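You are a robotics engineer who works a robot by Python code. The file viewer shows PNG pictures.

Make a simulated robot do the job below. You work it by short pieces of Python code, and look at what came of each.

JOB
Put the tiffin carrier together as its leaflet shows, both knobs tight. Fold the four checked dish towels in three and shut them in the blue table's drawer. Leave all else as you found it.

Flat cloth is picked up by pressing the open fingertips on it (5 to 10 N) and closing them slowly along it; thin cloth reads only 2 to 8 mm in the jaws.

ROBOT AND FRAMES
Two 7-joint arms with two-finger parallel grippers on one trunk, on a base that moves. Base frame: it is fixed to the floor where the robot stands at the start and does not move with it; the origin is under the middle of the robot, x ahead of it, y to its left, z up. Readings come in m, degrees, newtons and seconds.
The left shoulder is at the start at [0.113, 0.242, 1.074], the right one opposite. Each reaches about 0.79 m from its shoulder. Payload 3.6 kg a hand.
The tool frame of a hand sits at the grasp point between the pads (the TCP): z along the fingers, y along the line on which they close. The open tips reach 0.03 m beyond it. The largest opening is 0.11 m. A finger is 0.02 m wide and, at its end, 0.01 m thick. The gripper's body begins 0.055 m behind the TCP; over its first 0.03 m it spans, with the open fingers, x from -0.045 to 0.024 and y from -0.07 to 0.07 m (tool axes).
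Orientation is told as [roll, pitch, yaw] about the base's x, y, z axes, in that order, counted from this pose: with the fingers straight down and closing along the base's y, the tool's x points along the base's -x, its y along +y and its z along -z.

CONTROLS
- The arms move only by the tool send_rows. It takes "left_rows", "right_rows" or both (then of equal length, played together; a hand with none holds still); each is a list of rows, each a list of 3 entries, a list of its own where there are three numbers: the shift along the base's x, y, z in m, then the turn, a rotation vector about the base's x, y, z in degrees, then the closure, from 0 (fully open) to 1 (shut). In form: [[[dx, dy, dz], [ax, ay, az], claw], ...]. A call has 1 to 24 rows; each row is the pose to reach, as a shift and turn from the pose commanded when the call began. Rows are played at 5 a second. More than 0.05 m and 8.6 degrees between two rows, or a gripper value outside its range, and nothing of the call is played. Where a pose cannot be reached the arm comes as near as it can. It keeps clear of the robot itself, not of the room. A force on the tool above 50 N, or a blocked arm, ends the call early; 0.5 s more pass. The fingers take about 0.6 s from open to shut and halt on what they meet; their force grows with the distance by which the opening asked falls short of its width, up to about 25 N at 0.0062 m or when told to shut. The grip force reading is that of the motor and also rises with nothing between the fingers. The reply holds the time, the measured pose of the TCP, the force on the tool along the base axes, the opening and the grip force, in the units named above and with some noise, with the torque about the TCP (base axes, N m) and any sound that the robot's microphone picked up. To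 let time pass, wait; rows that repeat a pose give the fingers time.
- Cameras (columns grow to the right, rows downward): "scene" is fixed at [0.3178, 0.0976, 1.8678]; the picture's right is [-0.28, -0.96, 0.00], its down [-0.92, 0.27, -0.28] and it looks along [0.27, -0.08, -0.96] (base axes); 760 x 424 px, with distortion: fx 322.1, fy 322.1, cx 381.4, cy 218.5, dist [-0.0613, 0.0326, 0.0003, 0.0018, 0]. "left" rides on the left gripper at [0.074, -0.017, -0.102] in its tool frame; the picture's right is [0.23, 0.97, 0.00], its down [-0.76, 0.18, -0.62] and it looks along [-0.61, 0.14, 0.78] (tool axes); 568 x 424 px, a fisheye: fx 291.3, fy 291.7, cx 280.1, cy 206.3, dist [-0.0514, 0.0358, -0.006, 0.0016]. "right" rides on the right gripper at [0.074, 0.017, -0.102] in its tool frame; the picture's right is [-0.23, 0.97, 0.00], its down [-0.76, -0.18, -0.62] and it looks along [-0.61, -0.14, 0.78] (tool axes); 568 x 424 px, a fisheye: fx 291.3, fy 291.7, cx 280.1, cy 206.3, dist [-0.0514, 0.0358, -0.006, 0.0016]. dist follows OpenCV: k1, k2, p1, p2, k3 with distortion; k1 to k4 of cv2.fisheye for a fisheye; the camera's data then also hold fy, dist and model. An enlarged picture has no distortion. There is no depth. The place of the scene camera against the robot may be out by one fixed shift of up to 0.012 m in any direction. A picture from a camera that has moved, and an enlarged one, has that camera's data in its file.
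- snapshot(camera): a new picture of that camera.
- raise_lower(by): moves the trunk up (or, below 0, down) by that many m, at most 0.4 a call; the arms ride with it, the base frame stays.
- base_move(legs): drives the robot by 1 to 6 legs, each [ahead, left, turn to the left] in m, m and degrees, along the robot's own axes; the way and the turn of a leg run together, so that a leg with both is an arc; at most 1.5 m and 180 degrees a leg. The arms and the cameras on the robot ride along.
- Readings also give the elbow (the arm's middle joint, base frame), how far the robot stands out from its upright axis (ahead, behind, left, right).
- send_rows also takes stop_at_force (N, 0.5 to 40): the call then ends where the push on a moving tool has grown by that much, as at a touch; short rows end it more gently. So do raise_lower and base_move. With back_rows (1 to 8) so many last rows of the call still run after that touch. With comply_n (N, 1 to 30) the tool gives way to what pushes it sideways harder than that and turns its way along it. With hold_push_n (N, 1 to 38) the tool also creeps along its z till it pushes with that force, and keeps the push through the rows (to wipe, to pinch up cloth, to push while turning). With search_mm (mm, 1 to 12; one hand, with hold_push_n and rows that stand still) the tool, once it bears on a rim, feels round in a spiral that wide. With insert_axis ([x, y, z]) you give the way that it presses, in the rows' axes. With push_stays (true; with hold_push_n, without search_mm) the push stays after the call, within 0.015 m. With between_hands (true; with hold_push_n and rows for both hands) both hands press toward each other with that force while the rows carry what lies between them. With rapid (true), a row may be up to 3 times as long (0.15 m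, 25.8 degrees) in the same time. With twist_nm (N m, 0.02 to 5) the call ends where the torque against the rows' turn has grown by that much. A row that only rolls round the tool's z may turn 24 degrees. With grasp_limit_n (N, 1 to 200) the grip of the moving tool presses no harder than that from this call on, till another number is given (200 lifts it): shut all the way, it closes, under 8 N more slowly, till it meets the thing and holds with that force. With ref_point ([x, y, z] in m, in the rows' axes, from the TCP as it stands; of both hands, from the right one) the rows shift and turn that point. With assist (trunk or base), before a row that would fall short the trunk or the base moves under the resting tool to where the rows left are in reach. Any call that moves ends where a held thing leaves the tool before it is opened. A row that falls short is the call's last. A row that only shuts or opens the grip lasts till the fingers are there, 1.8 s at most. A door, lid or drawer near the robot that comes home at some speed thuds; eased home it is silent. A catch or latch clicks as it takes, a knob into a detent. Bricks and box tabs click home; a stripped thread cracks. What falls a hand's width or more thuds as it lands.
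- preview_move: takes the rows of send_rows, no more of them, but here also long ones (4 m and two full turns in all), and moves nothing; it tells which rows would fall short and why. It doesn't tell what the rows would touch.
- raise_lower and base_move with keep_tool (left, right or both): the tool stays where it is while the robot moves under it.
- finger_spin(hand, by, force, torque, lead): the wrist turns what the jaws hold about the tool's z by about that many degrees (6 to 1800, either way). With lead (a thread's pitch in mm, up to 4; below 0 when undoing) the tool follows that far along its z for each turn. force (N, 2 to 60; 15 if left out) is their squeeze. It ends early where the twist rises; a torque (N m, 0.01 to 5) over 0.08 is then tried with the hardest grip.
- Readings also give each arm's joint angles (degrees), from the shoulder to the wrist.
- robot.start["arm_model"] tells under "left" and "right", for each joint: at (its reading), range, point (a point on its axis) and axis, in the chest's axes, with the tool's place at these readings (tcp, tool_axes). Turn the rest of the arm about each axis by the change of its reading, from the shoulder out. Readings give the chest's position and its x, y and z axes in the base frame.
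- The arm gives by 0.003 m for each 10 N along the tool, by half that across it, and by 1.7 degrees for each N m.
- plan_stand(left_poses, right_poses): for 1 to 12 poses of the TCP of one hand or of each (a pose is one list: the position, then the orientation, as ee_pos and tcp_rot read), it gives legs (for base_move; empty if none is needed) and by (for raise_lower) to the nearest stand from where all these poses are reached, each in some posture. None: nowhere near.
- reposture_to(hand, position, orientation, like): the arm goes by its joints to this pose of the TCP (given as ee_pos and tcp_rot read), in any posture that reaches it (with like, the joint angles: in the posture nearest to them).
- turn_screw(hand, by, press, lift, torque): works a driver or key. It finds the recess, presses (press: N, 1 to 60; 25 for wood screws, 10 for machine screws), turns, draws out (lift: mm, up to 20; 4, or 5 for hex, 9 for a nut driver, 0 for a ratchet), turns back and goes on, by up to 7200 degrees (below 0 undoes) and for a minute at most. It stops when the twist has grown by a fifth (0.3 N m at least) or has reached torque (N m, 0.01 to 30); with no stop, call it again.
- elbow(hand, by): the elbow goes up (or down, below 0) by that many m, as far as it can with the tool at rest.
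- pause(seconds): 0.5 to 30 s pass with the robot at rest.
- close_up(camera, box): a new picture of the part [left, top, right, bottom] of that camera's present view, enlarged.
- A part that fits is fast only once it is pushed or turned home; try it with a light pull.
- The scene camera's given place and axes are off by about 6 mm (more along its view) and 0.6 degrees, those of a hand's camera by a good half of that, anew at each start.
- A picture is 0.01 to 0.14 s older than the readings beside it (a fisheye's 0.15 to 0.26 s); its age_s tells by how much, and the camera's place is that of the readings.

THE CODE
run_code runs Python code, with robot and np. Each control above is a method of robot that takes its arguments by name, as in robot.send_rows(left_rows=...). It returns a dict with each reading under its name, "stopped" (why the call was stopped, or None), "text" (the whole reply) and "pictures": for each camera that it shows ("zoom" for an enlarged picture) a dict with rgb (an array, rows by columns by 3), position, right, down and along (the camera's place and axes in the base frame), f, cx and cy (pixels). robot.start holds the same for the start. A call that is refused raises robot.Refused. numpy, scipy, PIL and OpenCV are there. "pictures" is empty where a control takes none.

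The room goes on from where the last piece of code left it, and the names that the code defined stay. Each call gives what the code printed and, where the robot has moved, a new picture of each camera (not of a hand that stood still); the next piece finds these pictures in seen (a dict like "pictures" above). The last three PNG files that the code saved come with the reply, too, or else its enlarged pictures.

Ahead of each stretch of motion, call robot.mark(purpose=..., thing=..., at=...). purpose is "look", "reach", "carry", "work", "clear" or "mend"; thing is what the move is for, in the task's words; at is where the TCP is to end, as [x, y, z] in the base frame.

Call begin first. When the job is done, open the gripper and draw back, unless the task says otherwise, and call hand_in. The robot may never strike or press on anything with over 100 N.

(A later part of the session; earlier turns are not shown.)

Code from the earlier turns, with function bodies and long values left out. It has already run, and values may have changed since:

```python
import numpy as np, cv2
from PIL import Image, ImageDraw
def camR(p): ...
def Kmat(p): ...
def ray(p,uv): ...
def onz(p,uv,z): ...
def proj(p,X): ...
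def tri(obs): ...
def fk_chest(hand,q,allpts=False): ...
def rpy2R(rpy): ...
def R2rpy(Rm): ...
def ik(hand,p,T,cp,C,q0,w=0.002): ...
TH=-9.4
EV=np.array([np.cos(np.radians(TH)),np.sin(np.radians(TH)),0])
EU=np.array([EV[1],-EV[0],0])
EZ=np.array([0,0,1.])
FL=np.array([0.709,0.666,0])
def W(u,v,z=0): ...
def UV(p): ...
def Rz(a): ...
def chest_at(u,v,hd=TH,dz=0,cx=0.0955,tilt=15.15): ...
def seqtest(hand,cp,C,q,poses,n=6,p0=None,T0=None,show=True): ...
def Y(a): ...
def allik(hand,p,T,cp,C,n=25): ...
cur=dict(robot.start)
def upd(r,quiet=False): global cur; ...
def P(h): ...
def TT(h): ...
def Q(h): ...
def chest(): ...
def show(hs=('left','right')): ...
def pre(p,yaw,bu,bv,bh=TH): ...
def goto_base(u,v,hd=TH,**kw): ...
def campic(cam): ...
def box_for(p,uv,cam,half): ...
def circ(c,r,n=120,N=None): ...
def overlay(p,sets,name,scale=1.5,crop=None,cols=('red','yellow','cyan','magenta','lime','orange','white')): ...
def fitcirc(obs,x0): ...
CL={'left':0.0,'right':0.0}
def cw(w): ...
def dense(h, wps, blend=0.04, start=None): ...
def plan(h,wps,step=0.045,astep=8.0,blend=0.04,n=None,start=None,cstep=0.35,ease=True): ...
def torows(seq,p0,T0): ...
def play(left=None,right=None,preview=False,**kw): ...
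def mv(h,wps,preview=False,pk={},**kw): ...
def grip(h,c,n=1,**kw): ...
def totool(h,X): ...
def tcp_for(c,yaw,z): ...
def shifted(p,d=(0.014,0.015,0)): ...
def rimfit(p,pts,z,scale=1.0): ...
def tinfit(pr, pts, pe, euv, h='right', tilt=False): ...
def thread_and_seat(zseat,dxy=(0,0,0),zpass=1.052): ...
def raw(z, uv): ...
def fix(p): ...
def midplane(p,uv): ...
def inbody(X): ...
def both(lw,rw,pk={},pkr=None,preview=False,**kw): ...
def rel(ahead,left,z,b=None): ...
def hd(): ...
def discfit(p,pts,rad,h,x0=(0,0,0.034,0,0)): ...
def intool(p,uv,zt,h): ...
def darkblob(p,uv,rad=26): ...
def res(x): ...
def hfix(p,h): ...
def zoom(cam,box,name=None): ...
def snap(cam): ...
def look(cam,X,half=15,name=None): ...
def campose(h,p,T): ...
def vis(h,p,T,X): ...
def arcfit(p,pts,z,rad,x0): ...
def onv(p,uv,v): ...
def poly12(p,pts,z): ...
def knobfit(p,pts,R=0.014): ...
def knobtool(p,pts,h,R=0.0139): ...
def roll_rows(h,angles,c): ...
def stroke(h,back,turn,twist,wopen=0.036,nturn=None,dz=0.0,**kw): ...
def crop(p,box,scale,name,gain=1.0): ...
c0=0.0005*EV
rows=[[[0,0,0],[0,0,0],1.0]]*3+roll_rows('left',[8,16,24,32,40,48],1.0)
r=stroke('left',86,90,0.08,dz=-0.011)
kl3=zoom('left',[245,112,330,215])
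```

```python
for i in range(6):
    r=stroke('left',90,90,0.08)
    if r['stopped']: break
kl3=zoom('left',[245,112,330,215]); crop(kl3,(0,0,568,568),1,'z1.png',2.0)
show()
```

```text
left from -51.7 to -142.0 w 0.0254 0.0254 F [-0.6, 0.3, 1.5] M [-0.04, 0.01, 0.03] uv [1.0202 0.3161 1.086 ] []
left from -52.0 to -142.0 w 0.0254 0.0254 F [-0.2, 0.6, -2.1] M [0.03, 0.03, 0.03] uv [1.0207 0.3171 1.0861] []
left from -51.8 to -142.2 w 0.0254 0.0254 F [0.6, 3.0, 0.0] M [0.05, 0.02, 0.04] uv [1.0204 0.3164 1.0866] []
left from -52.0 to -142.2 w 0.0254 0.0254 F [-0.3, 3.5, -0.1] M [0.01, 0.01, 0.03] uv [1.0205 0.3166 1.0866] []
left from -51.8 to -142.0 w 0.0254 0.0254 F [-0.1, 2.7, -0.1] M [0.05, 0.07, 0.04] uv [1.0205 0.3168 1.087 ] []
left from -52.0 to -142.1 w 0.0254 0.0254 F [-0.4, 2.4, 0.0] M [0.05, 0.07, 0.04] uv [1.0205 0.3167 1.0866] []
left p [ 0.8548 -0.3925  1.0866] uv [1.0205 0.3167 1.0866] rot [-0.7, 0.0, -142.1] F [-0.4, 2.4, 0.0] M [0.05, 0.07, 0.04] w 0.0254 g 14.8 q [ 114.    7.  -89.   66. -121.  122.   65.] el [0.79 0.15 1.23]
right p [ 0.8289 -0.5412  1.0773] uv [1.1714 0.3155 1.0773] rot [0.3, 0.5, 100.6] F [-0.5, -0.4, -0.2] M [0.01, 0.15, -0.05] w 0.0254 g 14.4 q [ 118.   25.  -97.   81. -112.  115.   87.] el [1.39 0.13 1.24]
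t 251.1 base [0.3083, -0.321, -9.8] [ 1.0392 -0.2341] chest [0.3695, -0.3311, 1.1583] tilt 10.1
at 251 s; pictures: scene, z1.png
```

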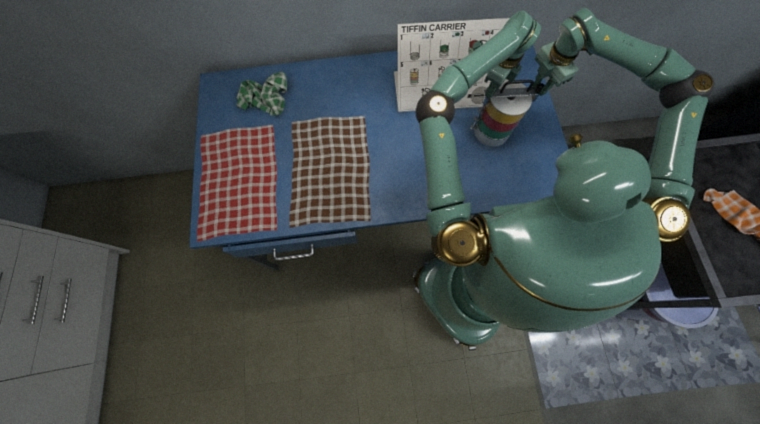

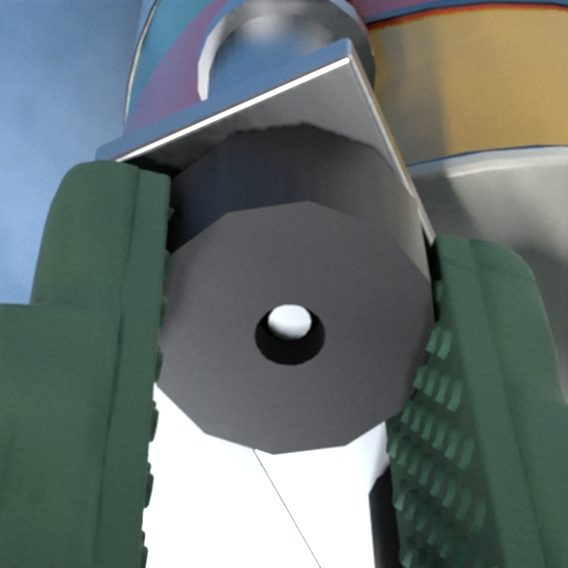

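```python
for i in range(7):
    r=stroke('left',90,90,0.08,dz=-0.0007 if i==0 else 0)
    if r['stopped']: break
kl3=zoom('left',[245,112,330,215]); crop(kl3,(0,0,568,568),1,'z1.png',2.0)
show()
```

```text
left from -52.0 to -142.1 w 0.0254 0.0254 F [0.9, 3.6, -0.3] M [0.0, 0.09, 0.03] uv [1.0204 0.3163 1.086 ] []
left from -52.0 to -141.8 w 0.0254 0.0254 F [0.4, 2.9, -0.2] M [0.02, -0.03, 0.04] uv [1.0205 0.3167 1.0863] []
left from -51.9 to -141.9 w 0.0254 0.0254 F [-0.5, 1.8, 0.2] M [0.02, -0.03, 0.03] uv [1.0207 0.3169 1.0863] []
left from -51.8 to -142.3 w 0.0254 0.0254 F [0.5, 2.8, -0.2] M [-0.06, -0.03, 0.07] uv [1.0205 0.3168 1.086 ] []
STOPPED: stopped in row 3 (left hand): the torque grew by the amount asked; the commanded pose is now the measured one
left from -51.9 to -77.1 w 0.0254 0.0254 F [0.3, 0.4, 1.2] M [0.03, -0.03, -0.13] uv [1.0206 0.3165 1.0859] ['stopped in row 3 (left hand): the torque grew by the amount asked; the commanded pose is now the measured one']
left p [ 0.8546 -0.3926  1.0859] uv [1.0206 0.3165 1.0859] rot [-0.4, 0.8, -77.1] F [0.3, 0.4, 1.2] M [0.03, -0.03, -0.13] w 0.0254 g 14.4 q [ 110.    7.  -82.   66. -132.  130.  126.] el [0.79 0.16 1.21]
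right p [ 0.8291 -0.5411  1.0773] uv [1.1713 0.3156 1.0773] rot [0.2, 0.6, 100.7] F [0.6, 0.2, -0.2] M [0.01, 0.01, 0.0] w 0.0254 g 14.4 q [ 118.   25.  -97.   81. -112.  115.   87.] el [1.39 0.13 1.24]
t 271.6 base [0.3083, -0.3211, -9.8] [ 1.0393 -0.2341] chest [0.37, -0.3315, 1.1573] tilt 10.1
at 272 s; pictures: scene, left, z1.png
```

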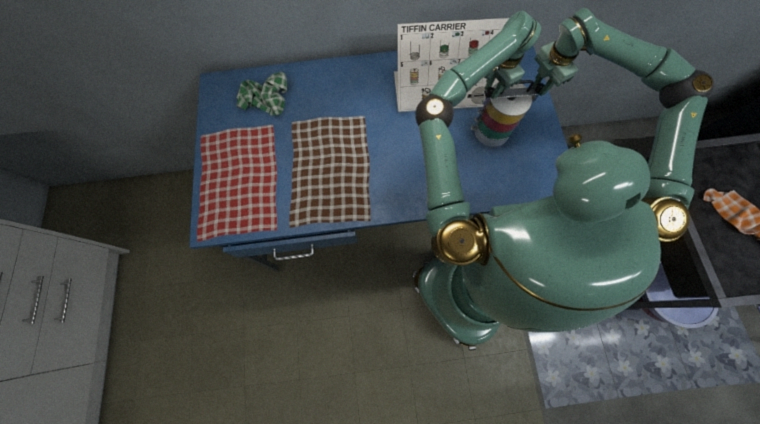

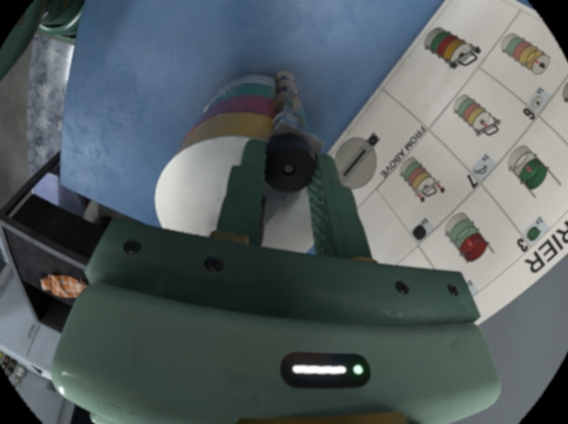

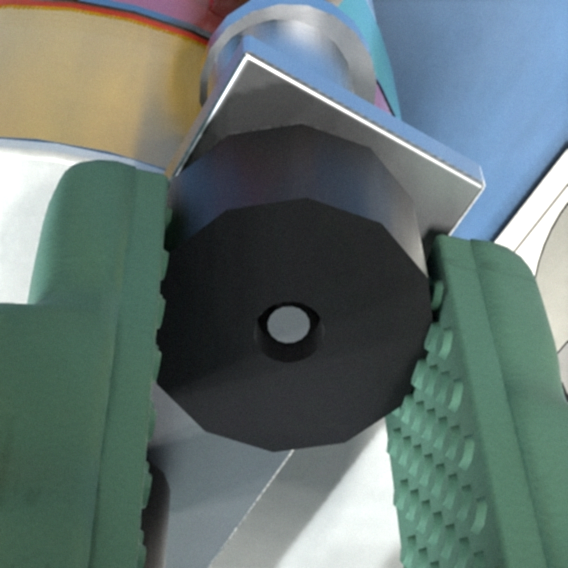

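```python
r=upd(robot.send_rows(left_rows=[[[0,0,0],[0,0,0],1.0]],right_rows=[[[0,0,0],[0,0,0],1.0]],grasp_limit_n=200)); show()
def tighten(h,deg,twist,stepd=3):
    n=int(np.ceil(deg/stepd)); o='right' if h=='left' else 'left'
    r=upd(robot.send_rows(**{h+'_rows':roll_rows(h,list(np.linspace(0,deg,n+1)[1:])+[deg],1.0)},twist_nm=twist))
    print(h,'yaw',cur[h+'_tcp_rot'][2],'w',cur[h+'_gripper_width'],'g',cur[h+'_grasp_force'],'F',cur[h+'_contact_force'],'M',cur[h+'_moment'],'| other F',cur[o+'_contact_force'],'M',cur[o+'_moment'],r['text'].split('chest axes')[1].split('\n')[1:])
    return r
r=tighten('left',15,0.35)
kl3=zoom('left',[245,112,330,215]); crop(kl3,(0,0,568,568),1,'z1.png',2.0)
```

```text
left p [ 0.8549 -0.3926  1.086 ] uv [1.0206 0.3168 1.086 ] rot [-0.4, 0.9, -77.3] F [-1.6, 0.2, -0.5] M [0.12, -0.17, 0.0] w 0.0252 g 24.2 q [ 110.    6.  -82.   66. -132.  130.  126.] el [0.79 0.16 1.21]
right p [ 0.829  -0.5411  1.0773] uv [1.1713 0.3155 1.0773] rot [0.2, 0.6, 100.6] F [1.5, -0.1, 1.4] M [-0.12, 0.18, -0.04] w 0.0252 g 24.0 q [ 118.   25.  -97.   81. -112.  115.   87.] el [1.39 0.13 1.24]
t 272.2 base [0.3083, -0.3211, -9.8] [ 1.0393 -0.2341] chest [0.3698, -0.3316, 1.1573] tilt 10.1
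left yaw -91.8 w 0.0252 g 24.2 F [0.1, -0.6, 0.0] M [-0.02, -0.27, 0.17] | other F [0.4, 0.3, 2.0] M [0.02, 0.33, 0.04] []
at 275 s; pictures: scene, left, z1.png
```

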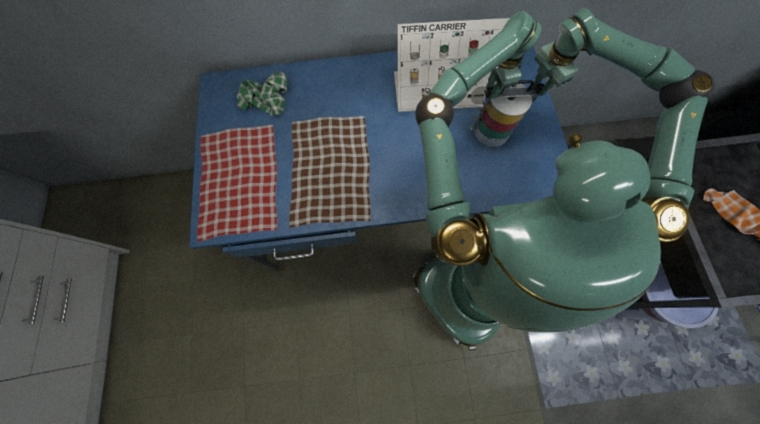

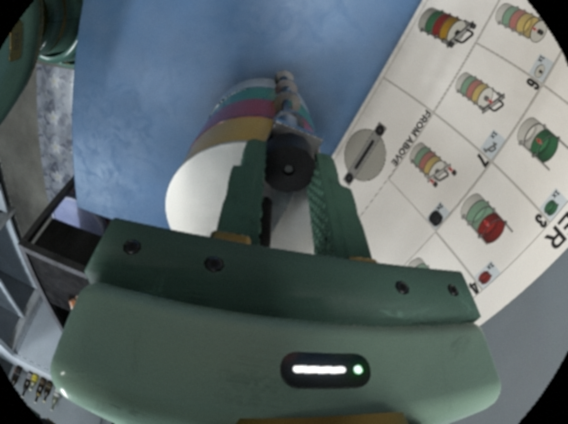

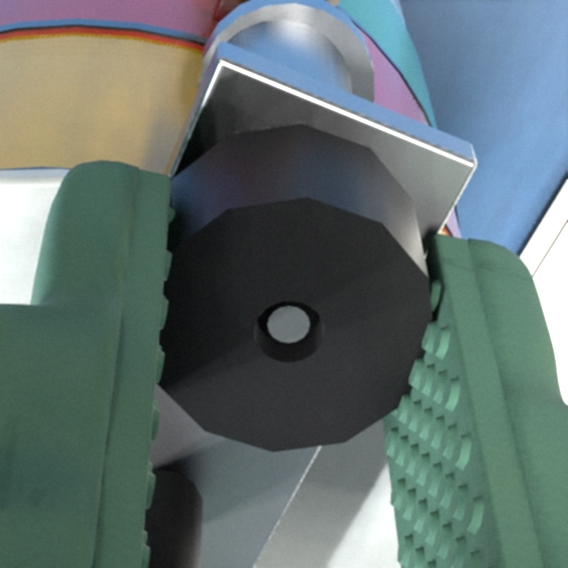

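```python
r=tighten('left',18,0.3)
kl3=zoom('left',[245,112,330,215]); crop(kl3,(0,0,568,568),1,'z1.png',2.0)
```

```text
left yaw -109.7 w 0.0252 g 25.0 F [1.1, -0.1, 0.0] M [-0.14, -0.03, 0.25] | other F [-1.6, 1.2, 1.3] M [0.18, -0.02, -0.04] []
at 277 s; pictures: scene, left, z1.png
```

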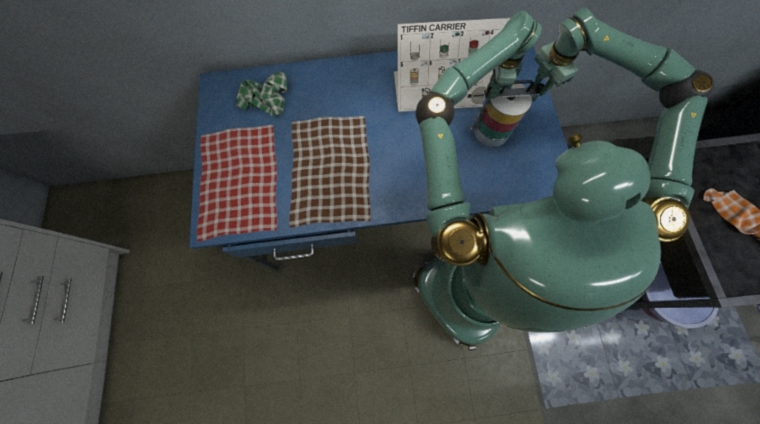

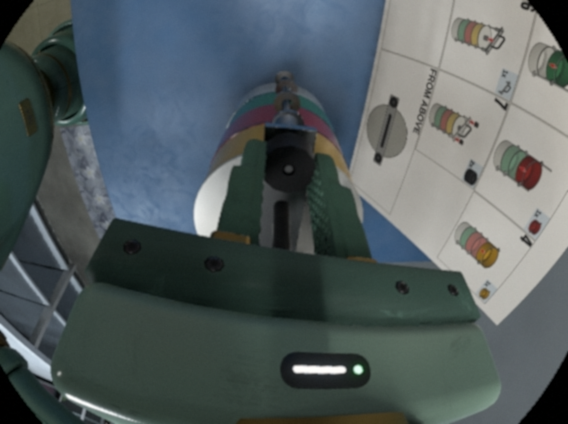

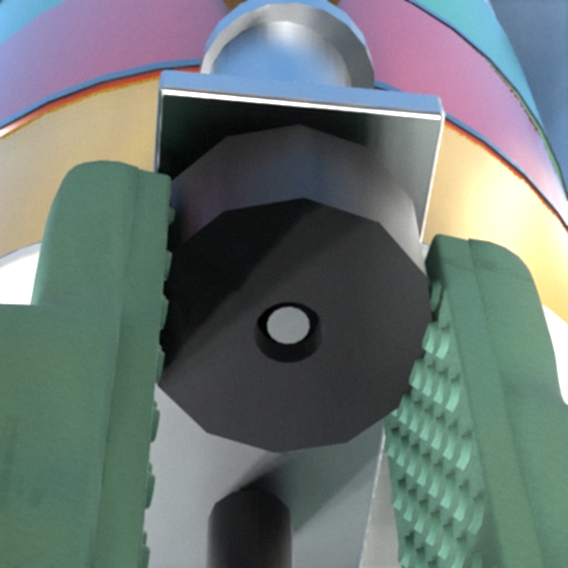

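```python
r=tighten('left',24,0.25)
kl3=zoom('left',[245,112,330,215]); crop(kl3,(0,0,568,568),1,'z1.png',2.0)
```

```text
STOPPED: stopped in row 4 (left hand): the torque grew by the amount asked; the commanded pose is now the measured one
left yaw -118.4 w 0.0252 g 24.2 F [-1.4, 1.3, -0.2] M [-0.12, -0.04, -0.1] | other F [0.3, 0.1, 0.5] M [0.1, 0.11, 0.03] ['stopped in row 4 (left hand): the torque grew by the amount asked; the commanded pose is now the measured one']
at 279 s; pictures: scene, left, z1.png
```

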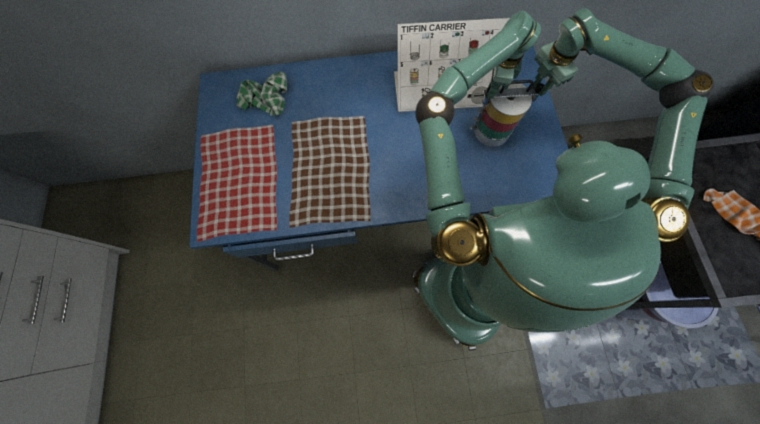

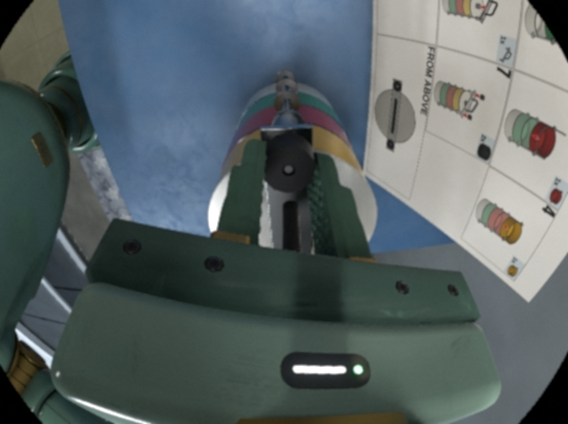

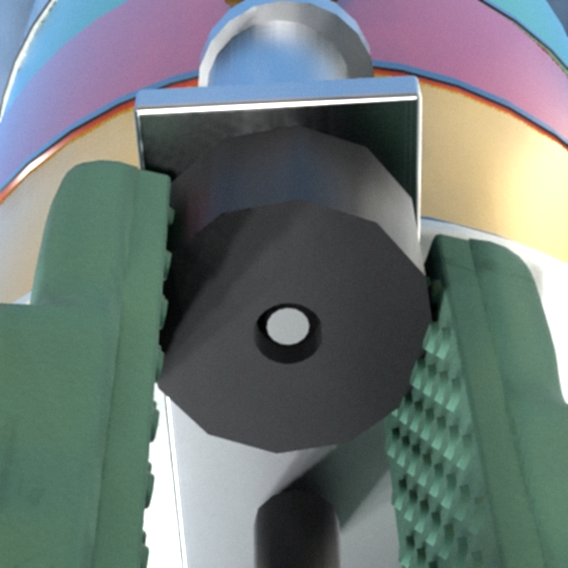

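```python
robot.mark(purpose='work',thing='right knob',at=list(P('right')))
r=tighten('right',33,0.5,stepd=4.5)
if not r['stopped']: r=tighten('right',24,0.25)
kr2=zoom('right',[235,112,320,215]); crop(kr2,(0,0,568,568),1,'z1.png',2.0)
```

```text
right yaw 68.2 w 0.0252 g 24.5 F [-0.6, -0.7, -0.3] M [-0.05, -0.03, 0.34] | other F [2.0, -0.2, -0.6] M [-0.03, 0.08, -0.12] []
right yaw 44.2 w 0.0259 g 25.5 F [-1.3, 0.9, -0.4] M [0.03, 0.16, 0.39] | other F [2.8, -2.1, -0.2] M [-0.16, -0.09, 0.01] []
at 285 s; pictures: scene, right, z1.png
```

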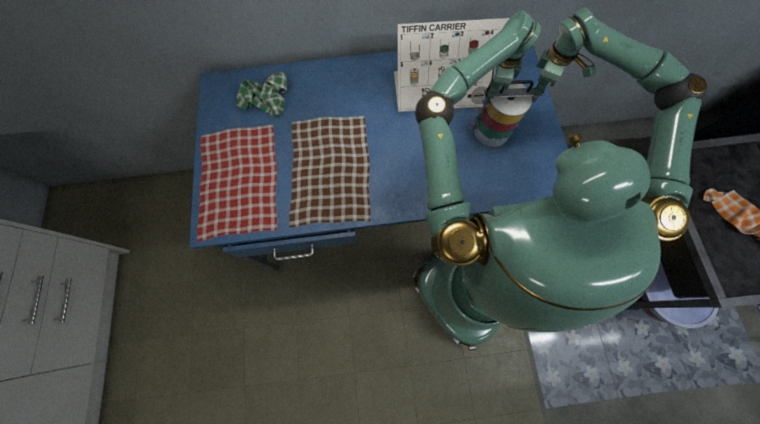

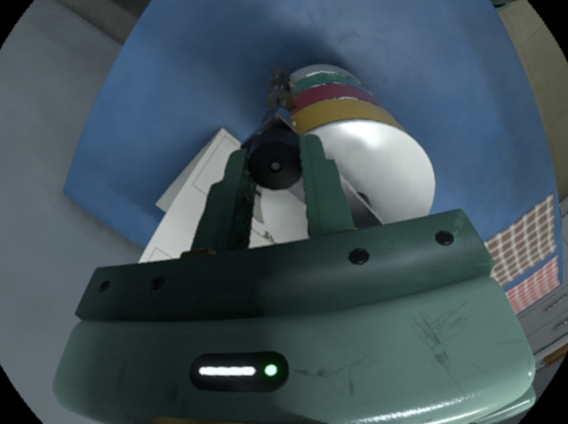

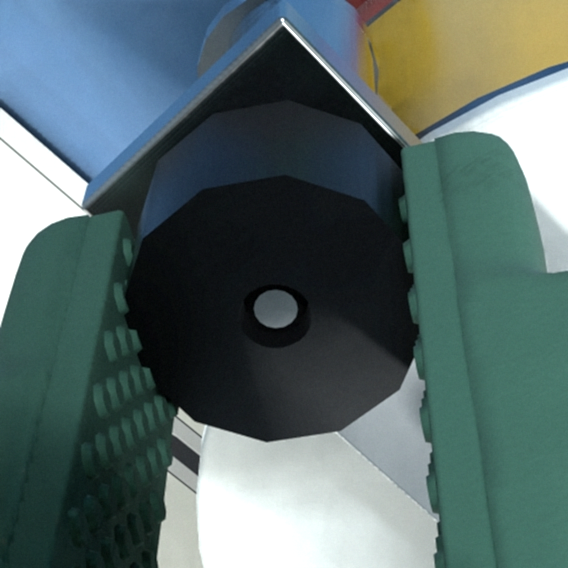

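```python
k0=knobtool(kr2,[(203,190),(285,176),(361,201),(401,391),(343,432),(269,441),(195,419),(142,239)],'right'); print(k0,cur['right_tcp_rot'][2])
r=tighten('right',12,0.3,stepd=2.5)
kr2=zoom('right',[235,112,320,215]); crop(kr2,(0,0,568,568),1,'z1.png',2.0)
```

```text
(array([ 0.0015, -0.001 ,  0.0205]), np.float64(-12.788360313793106), np.float64(0.00023419236792298834)) 44.2
right yaw 32.0 w 0.0269 g 25.1 F [0.3, -0.5, -0.4] M [-0.01, 0.06, 0.28] | other F [2.2, -0.4, -0.4] M [-0.02, -0.03, -0.13] []
at 286 s; pictures: scene, right, z1.png
```

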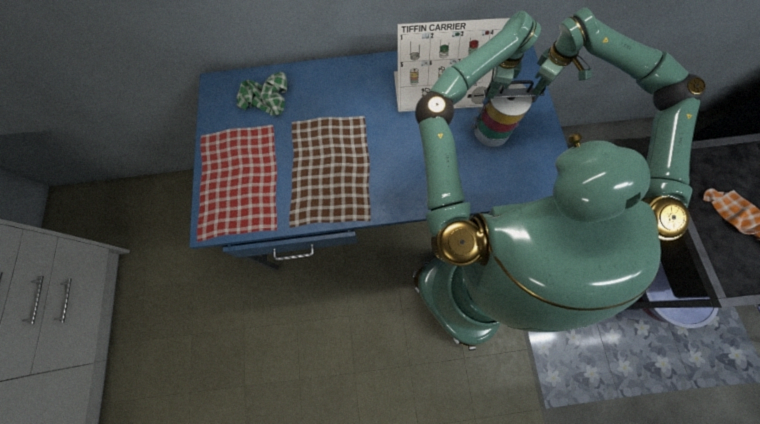

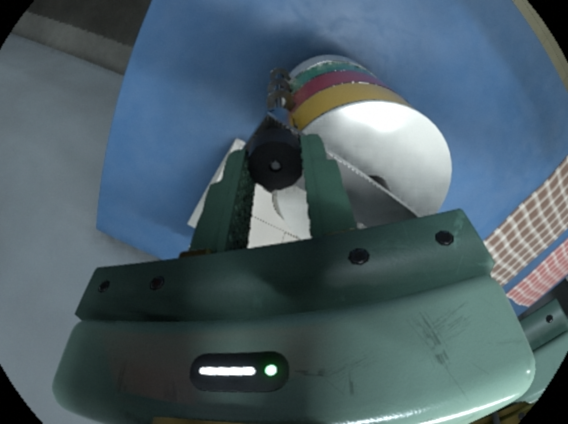

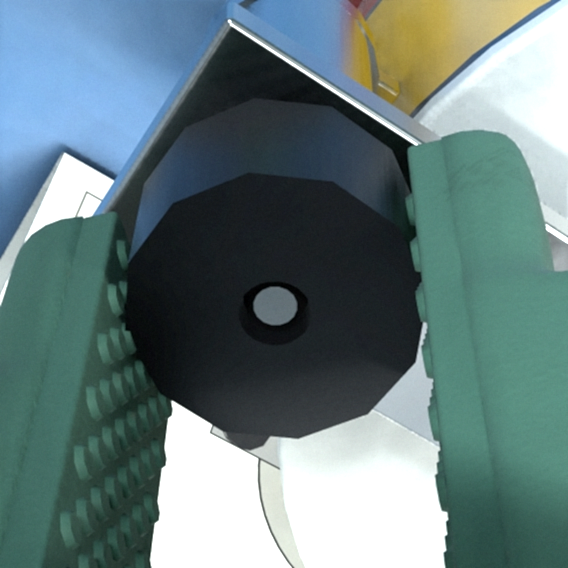

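```python
robot.mark(purpose='clear',thing='tiffin carrier',at=list(W(1.17,0.12,1.13)))
r=upd(robot.send_rows(left_rows=[[[0,0,0],[0,0,0],cw(0.037)]],right_rows=[[[0,0,0],[0,0,0],cw(0.037)]])); CL['left']=CL['right']=cw(0.037)
lw=[(P('left')+[0,0,0.07],None,None),(W(0.92,0.13,1.10),Y(-99.4),cw(0.04))]
rw=[(P('right')+[0,0,0.07],None,None),(W(1.16,0.13,1.10),Y(80.6),cw(0.04))]
both(lw,rw,preview=True)
a=plan('left',lw,blend=0.025); b=plan('right',rw,blend=0.025); n=max(len(a),len(b))
a=plan('left',lw,blend=0.025,n=n); b=plan('right',rw,blend=0.025,n=n)
r=play(left=a+[a[-1]],right=b+[b[-1]]); show()
s26=zoom('scene',[465,72,560,152],'z1.png')
r26=look('right',[0.84,-0.467,0.98],70,'z2.png')
sT=zoom('scene',[188,105,380,245],'z3.png')
```

```text
PREVIEW every row is in reach
  >> left joints allow a turn about the tool's z of: [310.0, -60.0]
  >> right joints allow a turn about the tool's z of: [60.0, -310.0]
left p [ 0.6867 -0.2627  1.1007] uv [0.9199 0.1297 1.1007] rot [-0.2, 0.1, -99.5] F [0.2, 0.0, 0.2] M [0.01, 0.03, 0.01] w 0.0403 g 0.1 q [ 107.   34.  -69.  124. -122.  136.  132.] el [0.65 0.12 1.2 ]
right p [ 0.6478 -0.5003  1.1001] uv [1.1606 0.1301 1.1001] rot [0.0, 0.1, 80.7] F [0.6, 0.3, -0.3] M [-0.04, 0.09, 0.01] w 0.0398 g 0.1 q [ 118.   36.  -81.  124. -109.  121.  138.] el [1.44 0.1  1.24]
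t 289.3 base [0.3083, -0.3211, -9.8] [ 1.0393 -0.2341] chest [0.3698, -0.3316, 1.1576] tilt 10.1
at 289 s; pictures: scene, right, left, z1.png, z2.png, z3.png
```

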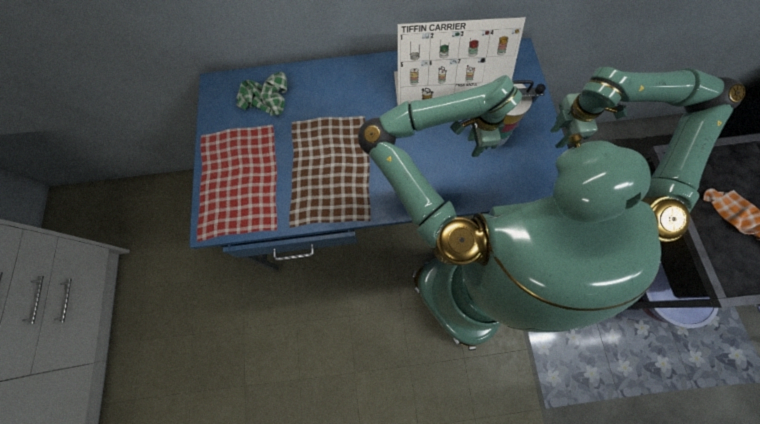

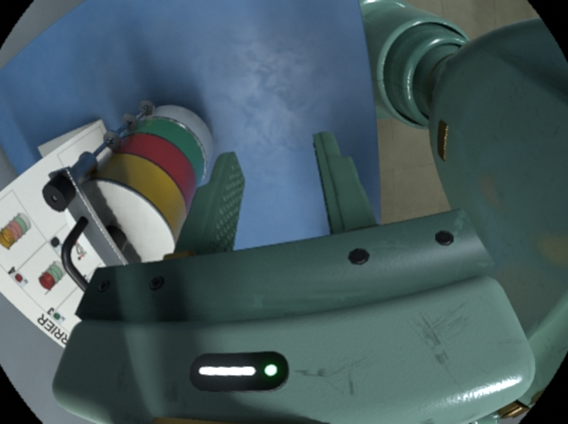

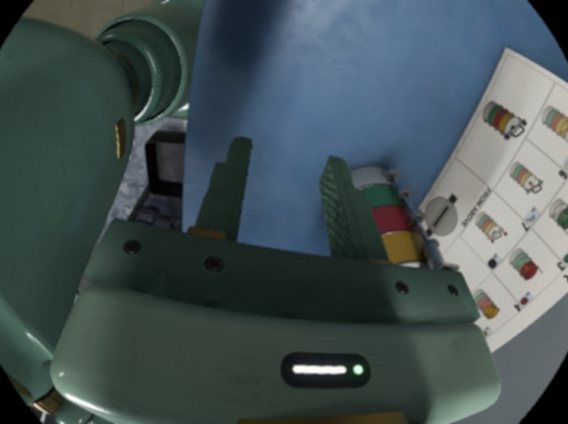

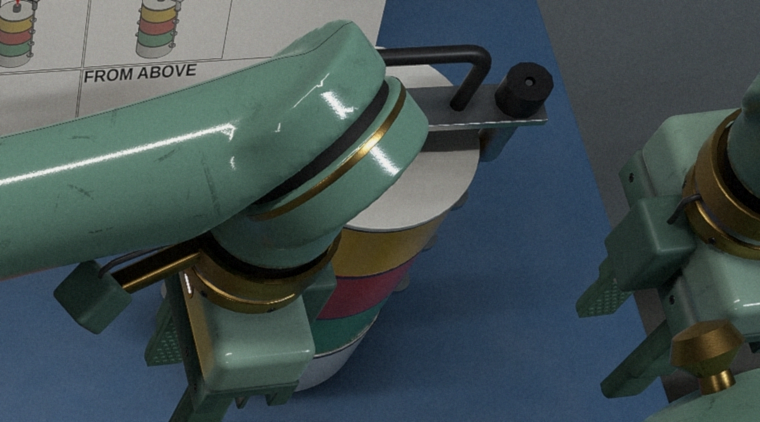

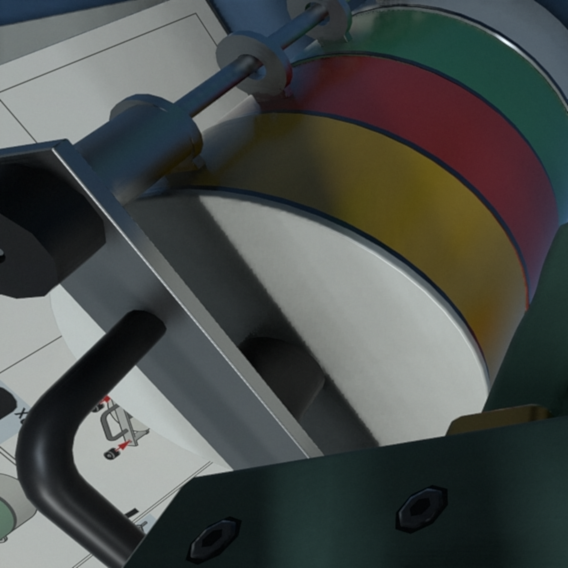

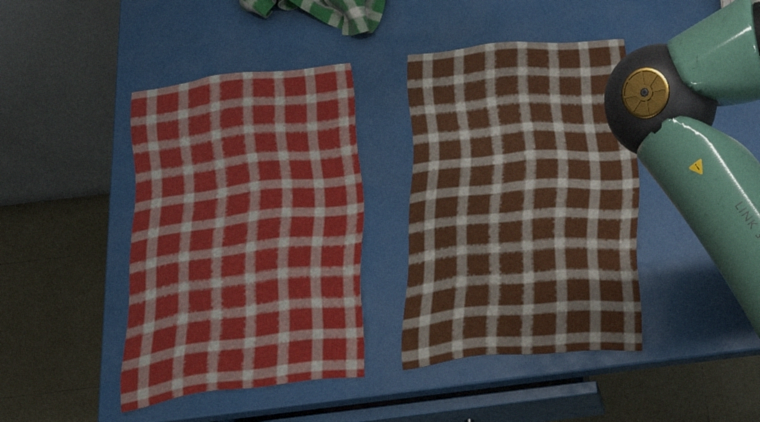

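```python
ZT=0.812
def ortho(p,u0,u1,v0,v1,z=ZT,ppm=1400,name=None,grid=0.05,gain=1.3,marks=()):
    us=np.arange(u0,u1,1/ppm); vs=np.arange(v1,v0,-1/ppm)
    U,V=np.meshgrid(us,vs); X=FL+U[...,None]*EU+V[...,None]*EV+z*EZ
    uv=proj(p,X.reshape(-1,3)).reshape(*U.shape,2).astype(np.float32)
    im=cv2.remap(p['rgb'],uv[...,0],uv[...,1],cv2.INTER_CUBIC); im=np.clip(im.astype(float)*gain,0,255).astype(np.uint8)
    I=Image.fromarray(im); d=ImageDraw.Draw(I)
    if grid:
        for u in np.arange(np.ceil(u0/grid)*grid,u1,grid):
            x=(u-u0)*ppm; d.text((x+2,2),f'{u:.2f}',fill='yellow')
            for v in np.arange(np.ceil(v0/grid)*grid,v1,grid):
                y=(v1-v)*ppm; d.line([x-4,y,x+4,y],fill='yellow'); d.line([x,y-4,x,y+4],fill='yellow')
        for v in np.arange(np.ceil(v0/grid)*grid,v1,grid): d.text((2,(v1-v)*ppm-11),f'{v:.2f}',fill='yellow')
    for m in marks:
        x,y=(m[0]-u0)*ppm,(v1-m[1])*ppm; d.ellipse([x-4,y-4,x+4,y+4],outline='cyan')
    if name: I.save(name)
    return im
ortho(sT,-0.04,0.68,-0.03,0.5,name='z1.png');
for n,uv in dict(bFL=(403,370),bFR=(642,350),bBL=(408,55),bBR=(624,39),rFL=(121,410),rFR=(363,376),rBL=(132,93),rBR=(350,63),edge=(500,372)).items(): print(n,UV(onz(sT,uv,ZT)))
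```

```text
bFL [0.324  0.0354 0.812 ]
bFR [0.6033 0.0245 0.812 ]
bBL [0.348 0.457 0.812]
bBR [0.6277 0.4446 0.812 ]
rFL [-0.0022  0.0285  0.812 ]
rFR [0.2773 0.0341 0.812 ]
rBL [-0.006   0.4469  0.812 ]
rBR [0.273  0.4549 0.812 ]
edge [0.4362 0.0188 0.812 ]
at 289 s; pictures: z1.png
```

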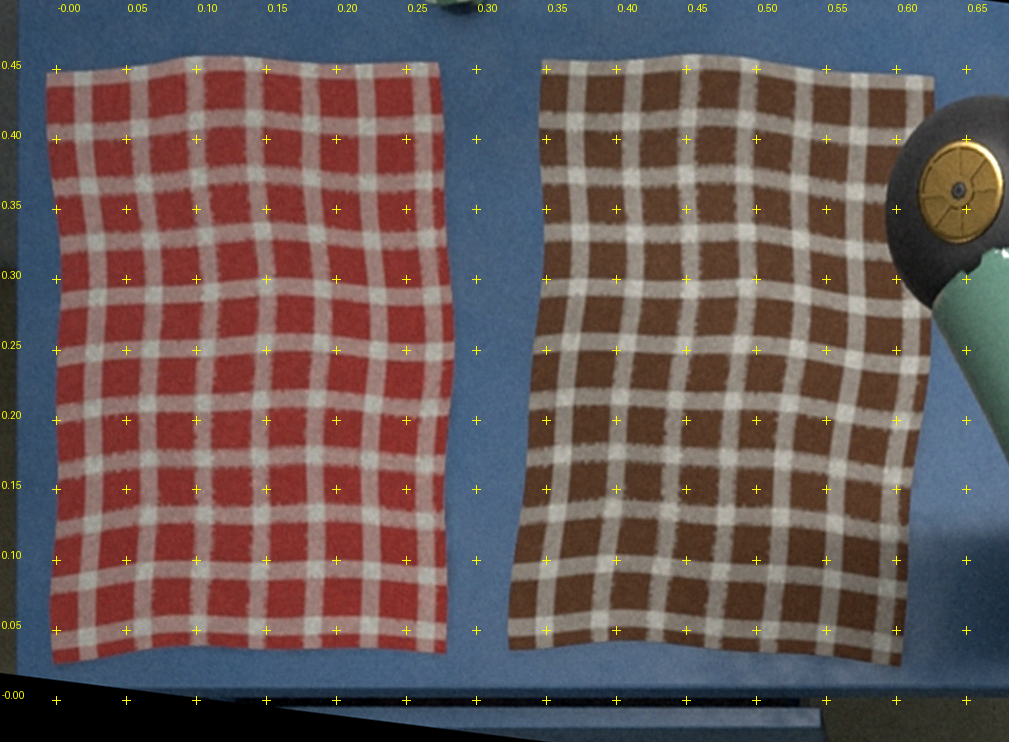

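```python
robot.mark(purpose='reach',thing='brown dish towel',at=list(W(0.585,0.055,0.85)))
r=goto_base(0.468,-0.285,TH-1.5); show()
YB=-3.0
def YL(a=0): return Y(TH-90+a)
def YR(a=0): return Y(TH+90+a)
lw=[(W(0.345,0.064,0.90),YL(YB),cw(0.04)),(W(0.345,0.064,0.85),None,None),(W(0.34,-0.03,0.86),None,None),(W(0.35,0.1,0.96),None,None),(W(0.365,0.345,0.85),None,None)]
rw=[(W(0.585,0.055,0.90),YR(YB),cw(0.04)),(W(0.585,0.055,0.85),None,None),(W(0.58,-0.04,0.86),None,None),(W(0.59,0.09,0.96),None,None),(W(0.605,0.335,0.85),None,None)]
both(lw,rw,pk=dict(blend=0),preview=True)
cp,C=chest()
seqtest('left',cp,C,Q('left'),[(str(i),w[0],YL(YB)) for i,w in enumerate(lw)]); seqtest('right',cp,C,Q('right'),[(str(i),w[0],YR(YB)) for i,w in enumerate(rw)])
```

```text
left p [0.7322 0.3168 1.1007] uv [0.3407 0.0799 1.1007] rot [-0.2, 0.1, -100.7] F [0.2, -0.3, 0.0] M [0.04, 0.04, 0.0] w 0.0403 g 0.1 q [ 107.   34.  -69.  123. -122.  136.  132.] el [0.07 0.07 1.2 ]
right p [0.6884 0.0803 1.1004] uv [0.5812 0.0753 1.1004] rot [0.0, 0.1, 79.4] F [0.5, 0.3, -0.4] M [-0.05, 0.08, 0.0] w 0.0398 g 0.1 q [ 118.   36.  -81.  123. -109.  121.  138.] el [0.86 0.04 1.24]
t 293.4 base [0.3484, 0.2657, -10.9] [ 0.4538 -0.2904] chest [0.4137, 0.2549, 1.1577] tilt 10.1
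PREVIEW every row is in reach
0        [  81.   37.  -85.  131. -144.  117.  142.] e 0.0000 0.0 worst 0.0000 elbow [0.06 0.06 1.07]
1        [  76.   37.  -89.  128. -150.  112.  143.] e 0.0000 0.0 worst 0.0000 elbow [0.06 0.05 1.04]
2        [  89.   32. -108.  142. -144.  101.  170.] e 0.0086 2.2 worst 0.0086 elbow [0.08 0.08 1.09]
3        [ 107.   35.  -98.  125. -119.  100.  147.] e 0.0000 0.0 worst 0.0026 elbow [0.06 0.07 1.18]
4        [  93.    7. -102.   45. -112.   90.  100.] e 0.0000 0.0 worst 0.0000 elbow [0.21 0.11 1.11]
0        [  93.   38.  -97.  133. -134.  103.  155.] e 0.0000 0.0 worst 0.0000 elbow [0.87 0.05 1.12]
1        [  87.   38. -102.  129. -140.   98.  156.] e 0.0000 0.0 worst 0.0000 elbow [0.87 0.04 1.09]
2        [  68.   34.  -88.  142. -162.  126.  152.] e 0.0114 2.9 worst 0.0114 elbow [0.85 0.02 1.01]
3        [  81.   37.  -70.  127. -147.  133.  130.] e 0.0000 0.0 worst 0.0060 elbow [0.87 0.04 1.08]
4        [  81.   13.  -73.   52. -146.  106.   94.] e 0.0000 0.0 worst 0.0000 elbow [0.75 0.08 1.06]
at 293 s; pictures: scene, right, left
```

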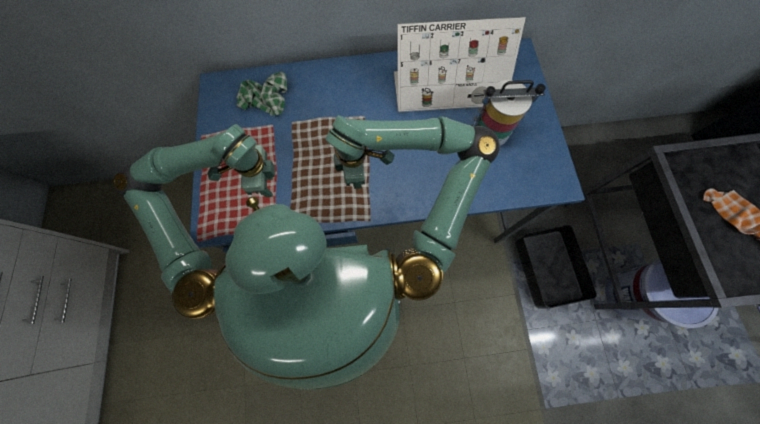

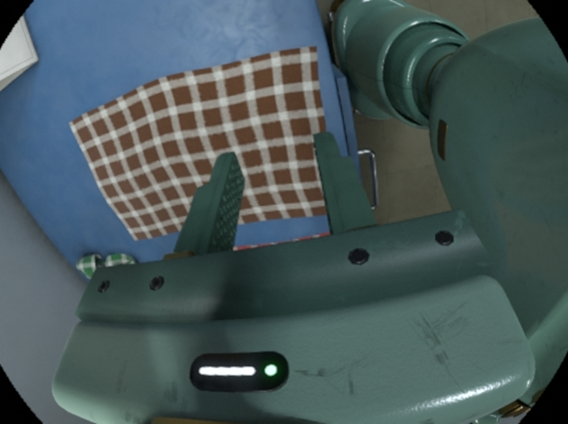

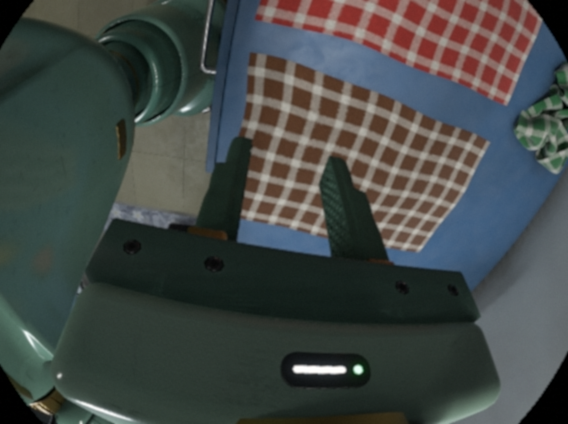

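```python
pl=snap('left');pr=snap('right')
print('left cam FL',UV(onz(pl,(249,53),0.818)),'FR',UV(onz(pl,(243,217),0.818)),'BL',UV(onz(pl,(489,141),0.818)))
print('right cam FR',UV(onz(pr,(317,46),0.812)),'BR',UV(onz(pr,(70,123),0.812)),'FL',UV(onz(pr,(326,215),0.812)))
print(tri([(pl,(249,53)),(pr,(326,215))]),tri([(pl,(489,141)),(pr,(135,240))]))
```

```text
left cam FL [0.33   0.0312 0.818 ] FR [0.607  0.0639 0.818 ] BL [0.3495 0.45   0.818 ]
right cam FR [0.5991 0.0228 0.812 ] BR [0.6212 0.4404 0.812 ] FL [0.3171 0.0625 0.812 ]
(array([0.7017, 0.3333, 0.829 ]), [0.015099070187021042, 0.015099070187021082]) (array([1.0943, 0.2483, 0.8193]), [0.000252419025560012, 0.00025241902555985017])
at 293 s; pictures: none, as the robot has not moved
```

```python
def still(h,cs): return [[[0,0,0],[0,0,0],float(c)] for c in cs]
def pinch(hs,push=7,nclose=7,nwait=3,shift=None):
    rows={}
    for h in hs:
        c0=CL[h]; cs=[c0]*nwait+list(np.linspace(c0,1,nclose+1)[1:])+[1.0]
        rows[h+'_rows']=still(h,cs)
        if shift and h in shift:
            for r_,c in zip(rows[h+'_rows'],cs): r_[0]=[float(x) for x in np.array(shift[h])*(c-c0)/(1-c0)]
    r=upd(robot.send_rows(**rows,hold_push_n=push))
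    for h in hs: CL[h]=1.0
    print(r['text'].split('chest axes')[1].split('\n')[1:]); show(hs); return r
lw=[(W(0.351,0.062,0.90),YL(YB),cw(0.04)),(W(0.351,0.062,0.857),None,None)]
rw=[(W(0.581,0.055,0.895),YR(YB),cw(0.04)),(W(0.581,0.055,0.851),None,None)]
r=both(lw,rw,pk=dict(step=0.04,blend=0.02)); show()
a0=zoom('left',[190,60,390,250]); b0=zoom('right',[180,60,380,250])
r=pinch(['left','right'])
a=zoom('left',[190,60,390,250]); b=zoom('right',[180,60,380,250])
def tile(ims,name,gain=1.4,cols=2,size=None):
    ims=[np.clip((i['rgb'] if isinstance(i,dict) else i).astype(float)*gain,0,255).astype(np.uint8) for i in ims]
    if size: ims=[cv2.resize(i,size,interpolation=cv2.INTER_AREA) for i in ims]
    rows=[np.hstack(ims[i:i+cols]) for i in range(0,len(ims),cols)]
    Image.fromarray(np.vstack(rows)).save(name)
tile([a0,b0,a,b],'z1.png',size=(450,450))
```

```text
>> left joints allow a turn about the tool's z of: [360.0, -40.0]
  >> right joints allow a turn about the tool's z of: [40.0, -360.0]
left p [0.7129 0.3094 0.8569] uv [0.3512 0.0621 0.8569] rot [0.1, 0.1, -102.1] F [0.6, 0.4, -0.3] M [-0.04, 0.09, 0.01] w 0.0403 g 0.2 q [  77.   35.  -89.  128. -150.  113.  144.] el [0.06 0.05 1.05]
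right p [0.6678 0.0841 0.851 ] uv [0.5808 0.0544 0.851 ] rot [-0.2, 0.0, 77.8] F [0.4, 0.2, -0.2] M [-0.03, 0.06, 0.01] w 0.0398 g 0.0 q [  88.   37. -102.  130. -140.   98.  157.] el [0.87 0.05 1.09]
t 295.9 base [0.3484, 0.2656, -10.9] [ 0.4539 -0.2904] chest [0.4138, 0.2547, 1.1581] tilt 10.1
[]
left p [0.7133 0.3092 0.8527] uv [0.3513 0.0625 0.8527] rot [0.2, -0.1, -102.5] F [-0.2, 0.2, 7.6] M [0.04, 0.09, 0.0] w 0.0043 g 3.2 q [  76.   35.  -89.  128. -150.  112.  144.] el [0.06 0.05 1.04]
right p [0.6681 0.0843 0.8464] uv [0.5806 0.0547 0.8464] rot [0.0, -0.4, 77.8] F [0.5, 1.5, 8.9] M [-0.02, 0.08, 0.01] w 0.0053 g 3.6 q [  87.   37. -102.  129. -141.   98.  156.] el [0.87 0.04 1.09]
t 303.7 base [0.3484, 0.2656, -10.9] [ 0.4539 -0.2904] chest [0.413, 0.2551, 1.158] tilt 10.0
at 304 s; pictures: scene, right, left, z1.png
```

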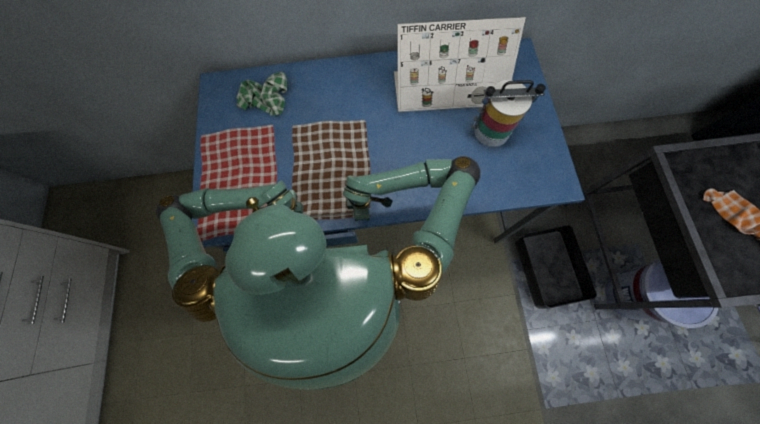

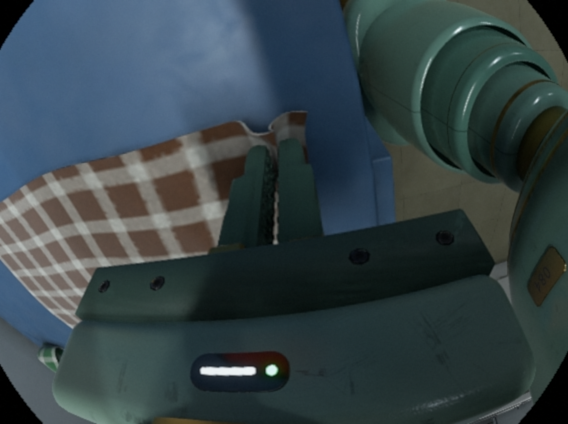

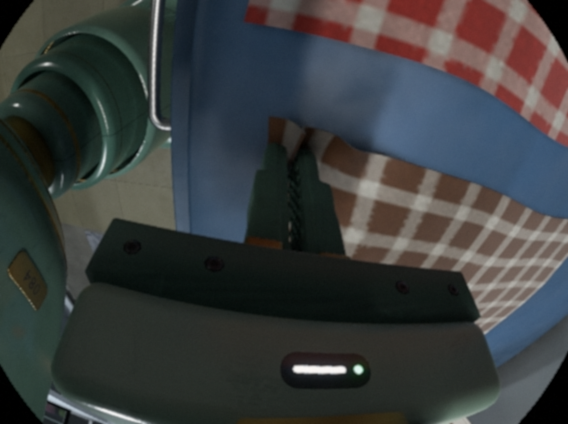

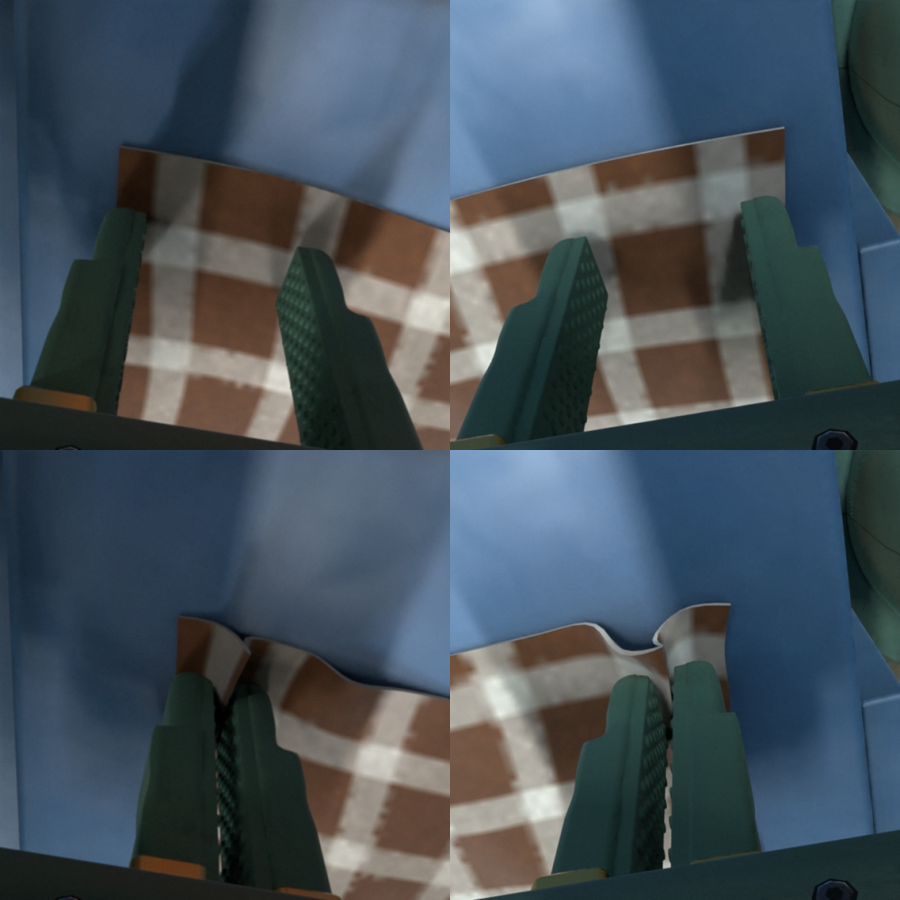

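```python
e1=Rz(YB)@EV; e2=Rz(YB)@EU
robot.mark(purpose='work',thing='brown dish towel',at=list(P('right')+0.11*e1))
L0,R0_=P('left').copy(),P('right').copy()
lw=[(L0+[0,0,0.007],None,None),(L0+[0,0,0.010]-0.07*e1,None,None)]
rw=[(R0_+[0,0,0.007],None,None),(R0_+[0,0,0.010]-0.07*e1,None,None)]
a=plan('left',lw,step=0.015,blend=0.004); b=plan('right',rw,step=0.015,blend=0.004,n=len(a))
r=play(left=a+[a[-1]],right=b+[b[-1]]); show()
a=zoom('left',[190,60,390,250]); b=zoom('right',[180,60,380,250]); tile([a,b],'z1.png')
sT=zoom('scene',[250,105,400,245]); ortho(sT,0.28,0.70,-0.08,0.5,name='z2.png');
```

```text
>> left joints allow a turn about the tool's z of: [240.0, -20.0]
  >> right joints allow a turn about the tool's z of: [20.0, -250.0]
left p [0.6451 0.3245 0.8602] uv [ 0.3474 -0.0073  0.8602] rot [-0.2, -0.1, -102.4] F [0.4, -0.5, 0.0] M [0.04, 0.04, 0.01] w 0.0024 g 25.2 q [  74.   35.  -92.  141. -156.  118.  154.] el [0.06 0.05 1.03]
right p [0.5998 0.0984 0.8531] uv [ 0.5778 -0.015   0.8531] rot [0.1, 0.2, 77.6] F [0.5, 0.3, -0.3] M [0.0, 0.06, 0.01] w 0.0048 g 3.0 q [  85.   35. -104.  141. -148.  104.  168.] el [0.86 0.05 1.08]
t 305.6 base [0.3484, 0.2656, -10.9] [ 0.4539 -0.2904] chest [0.4139, 0.2547, 1.1579] tilt 10.1
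at 306 s; pictures: scene, right, left, z1.png, z2.png
```

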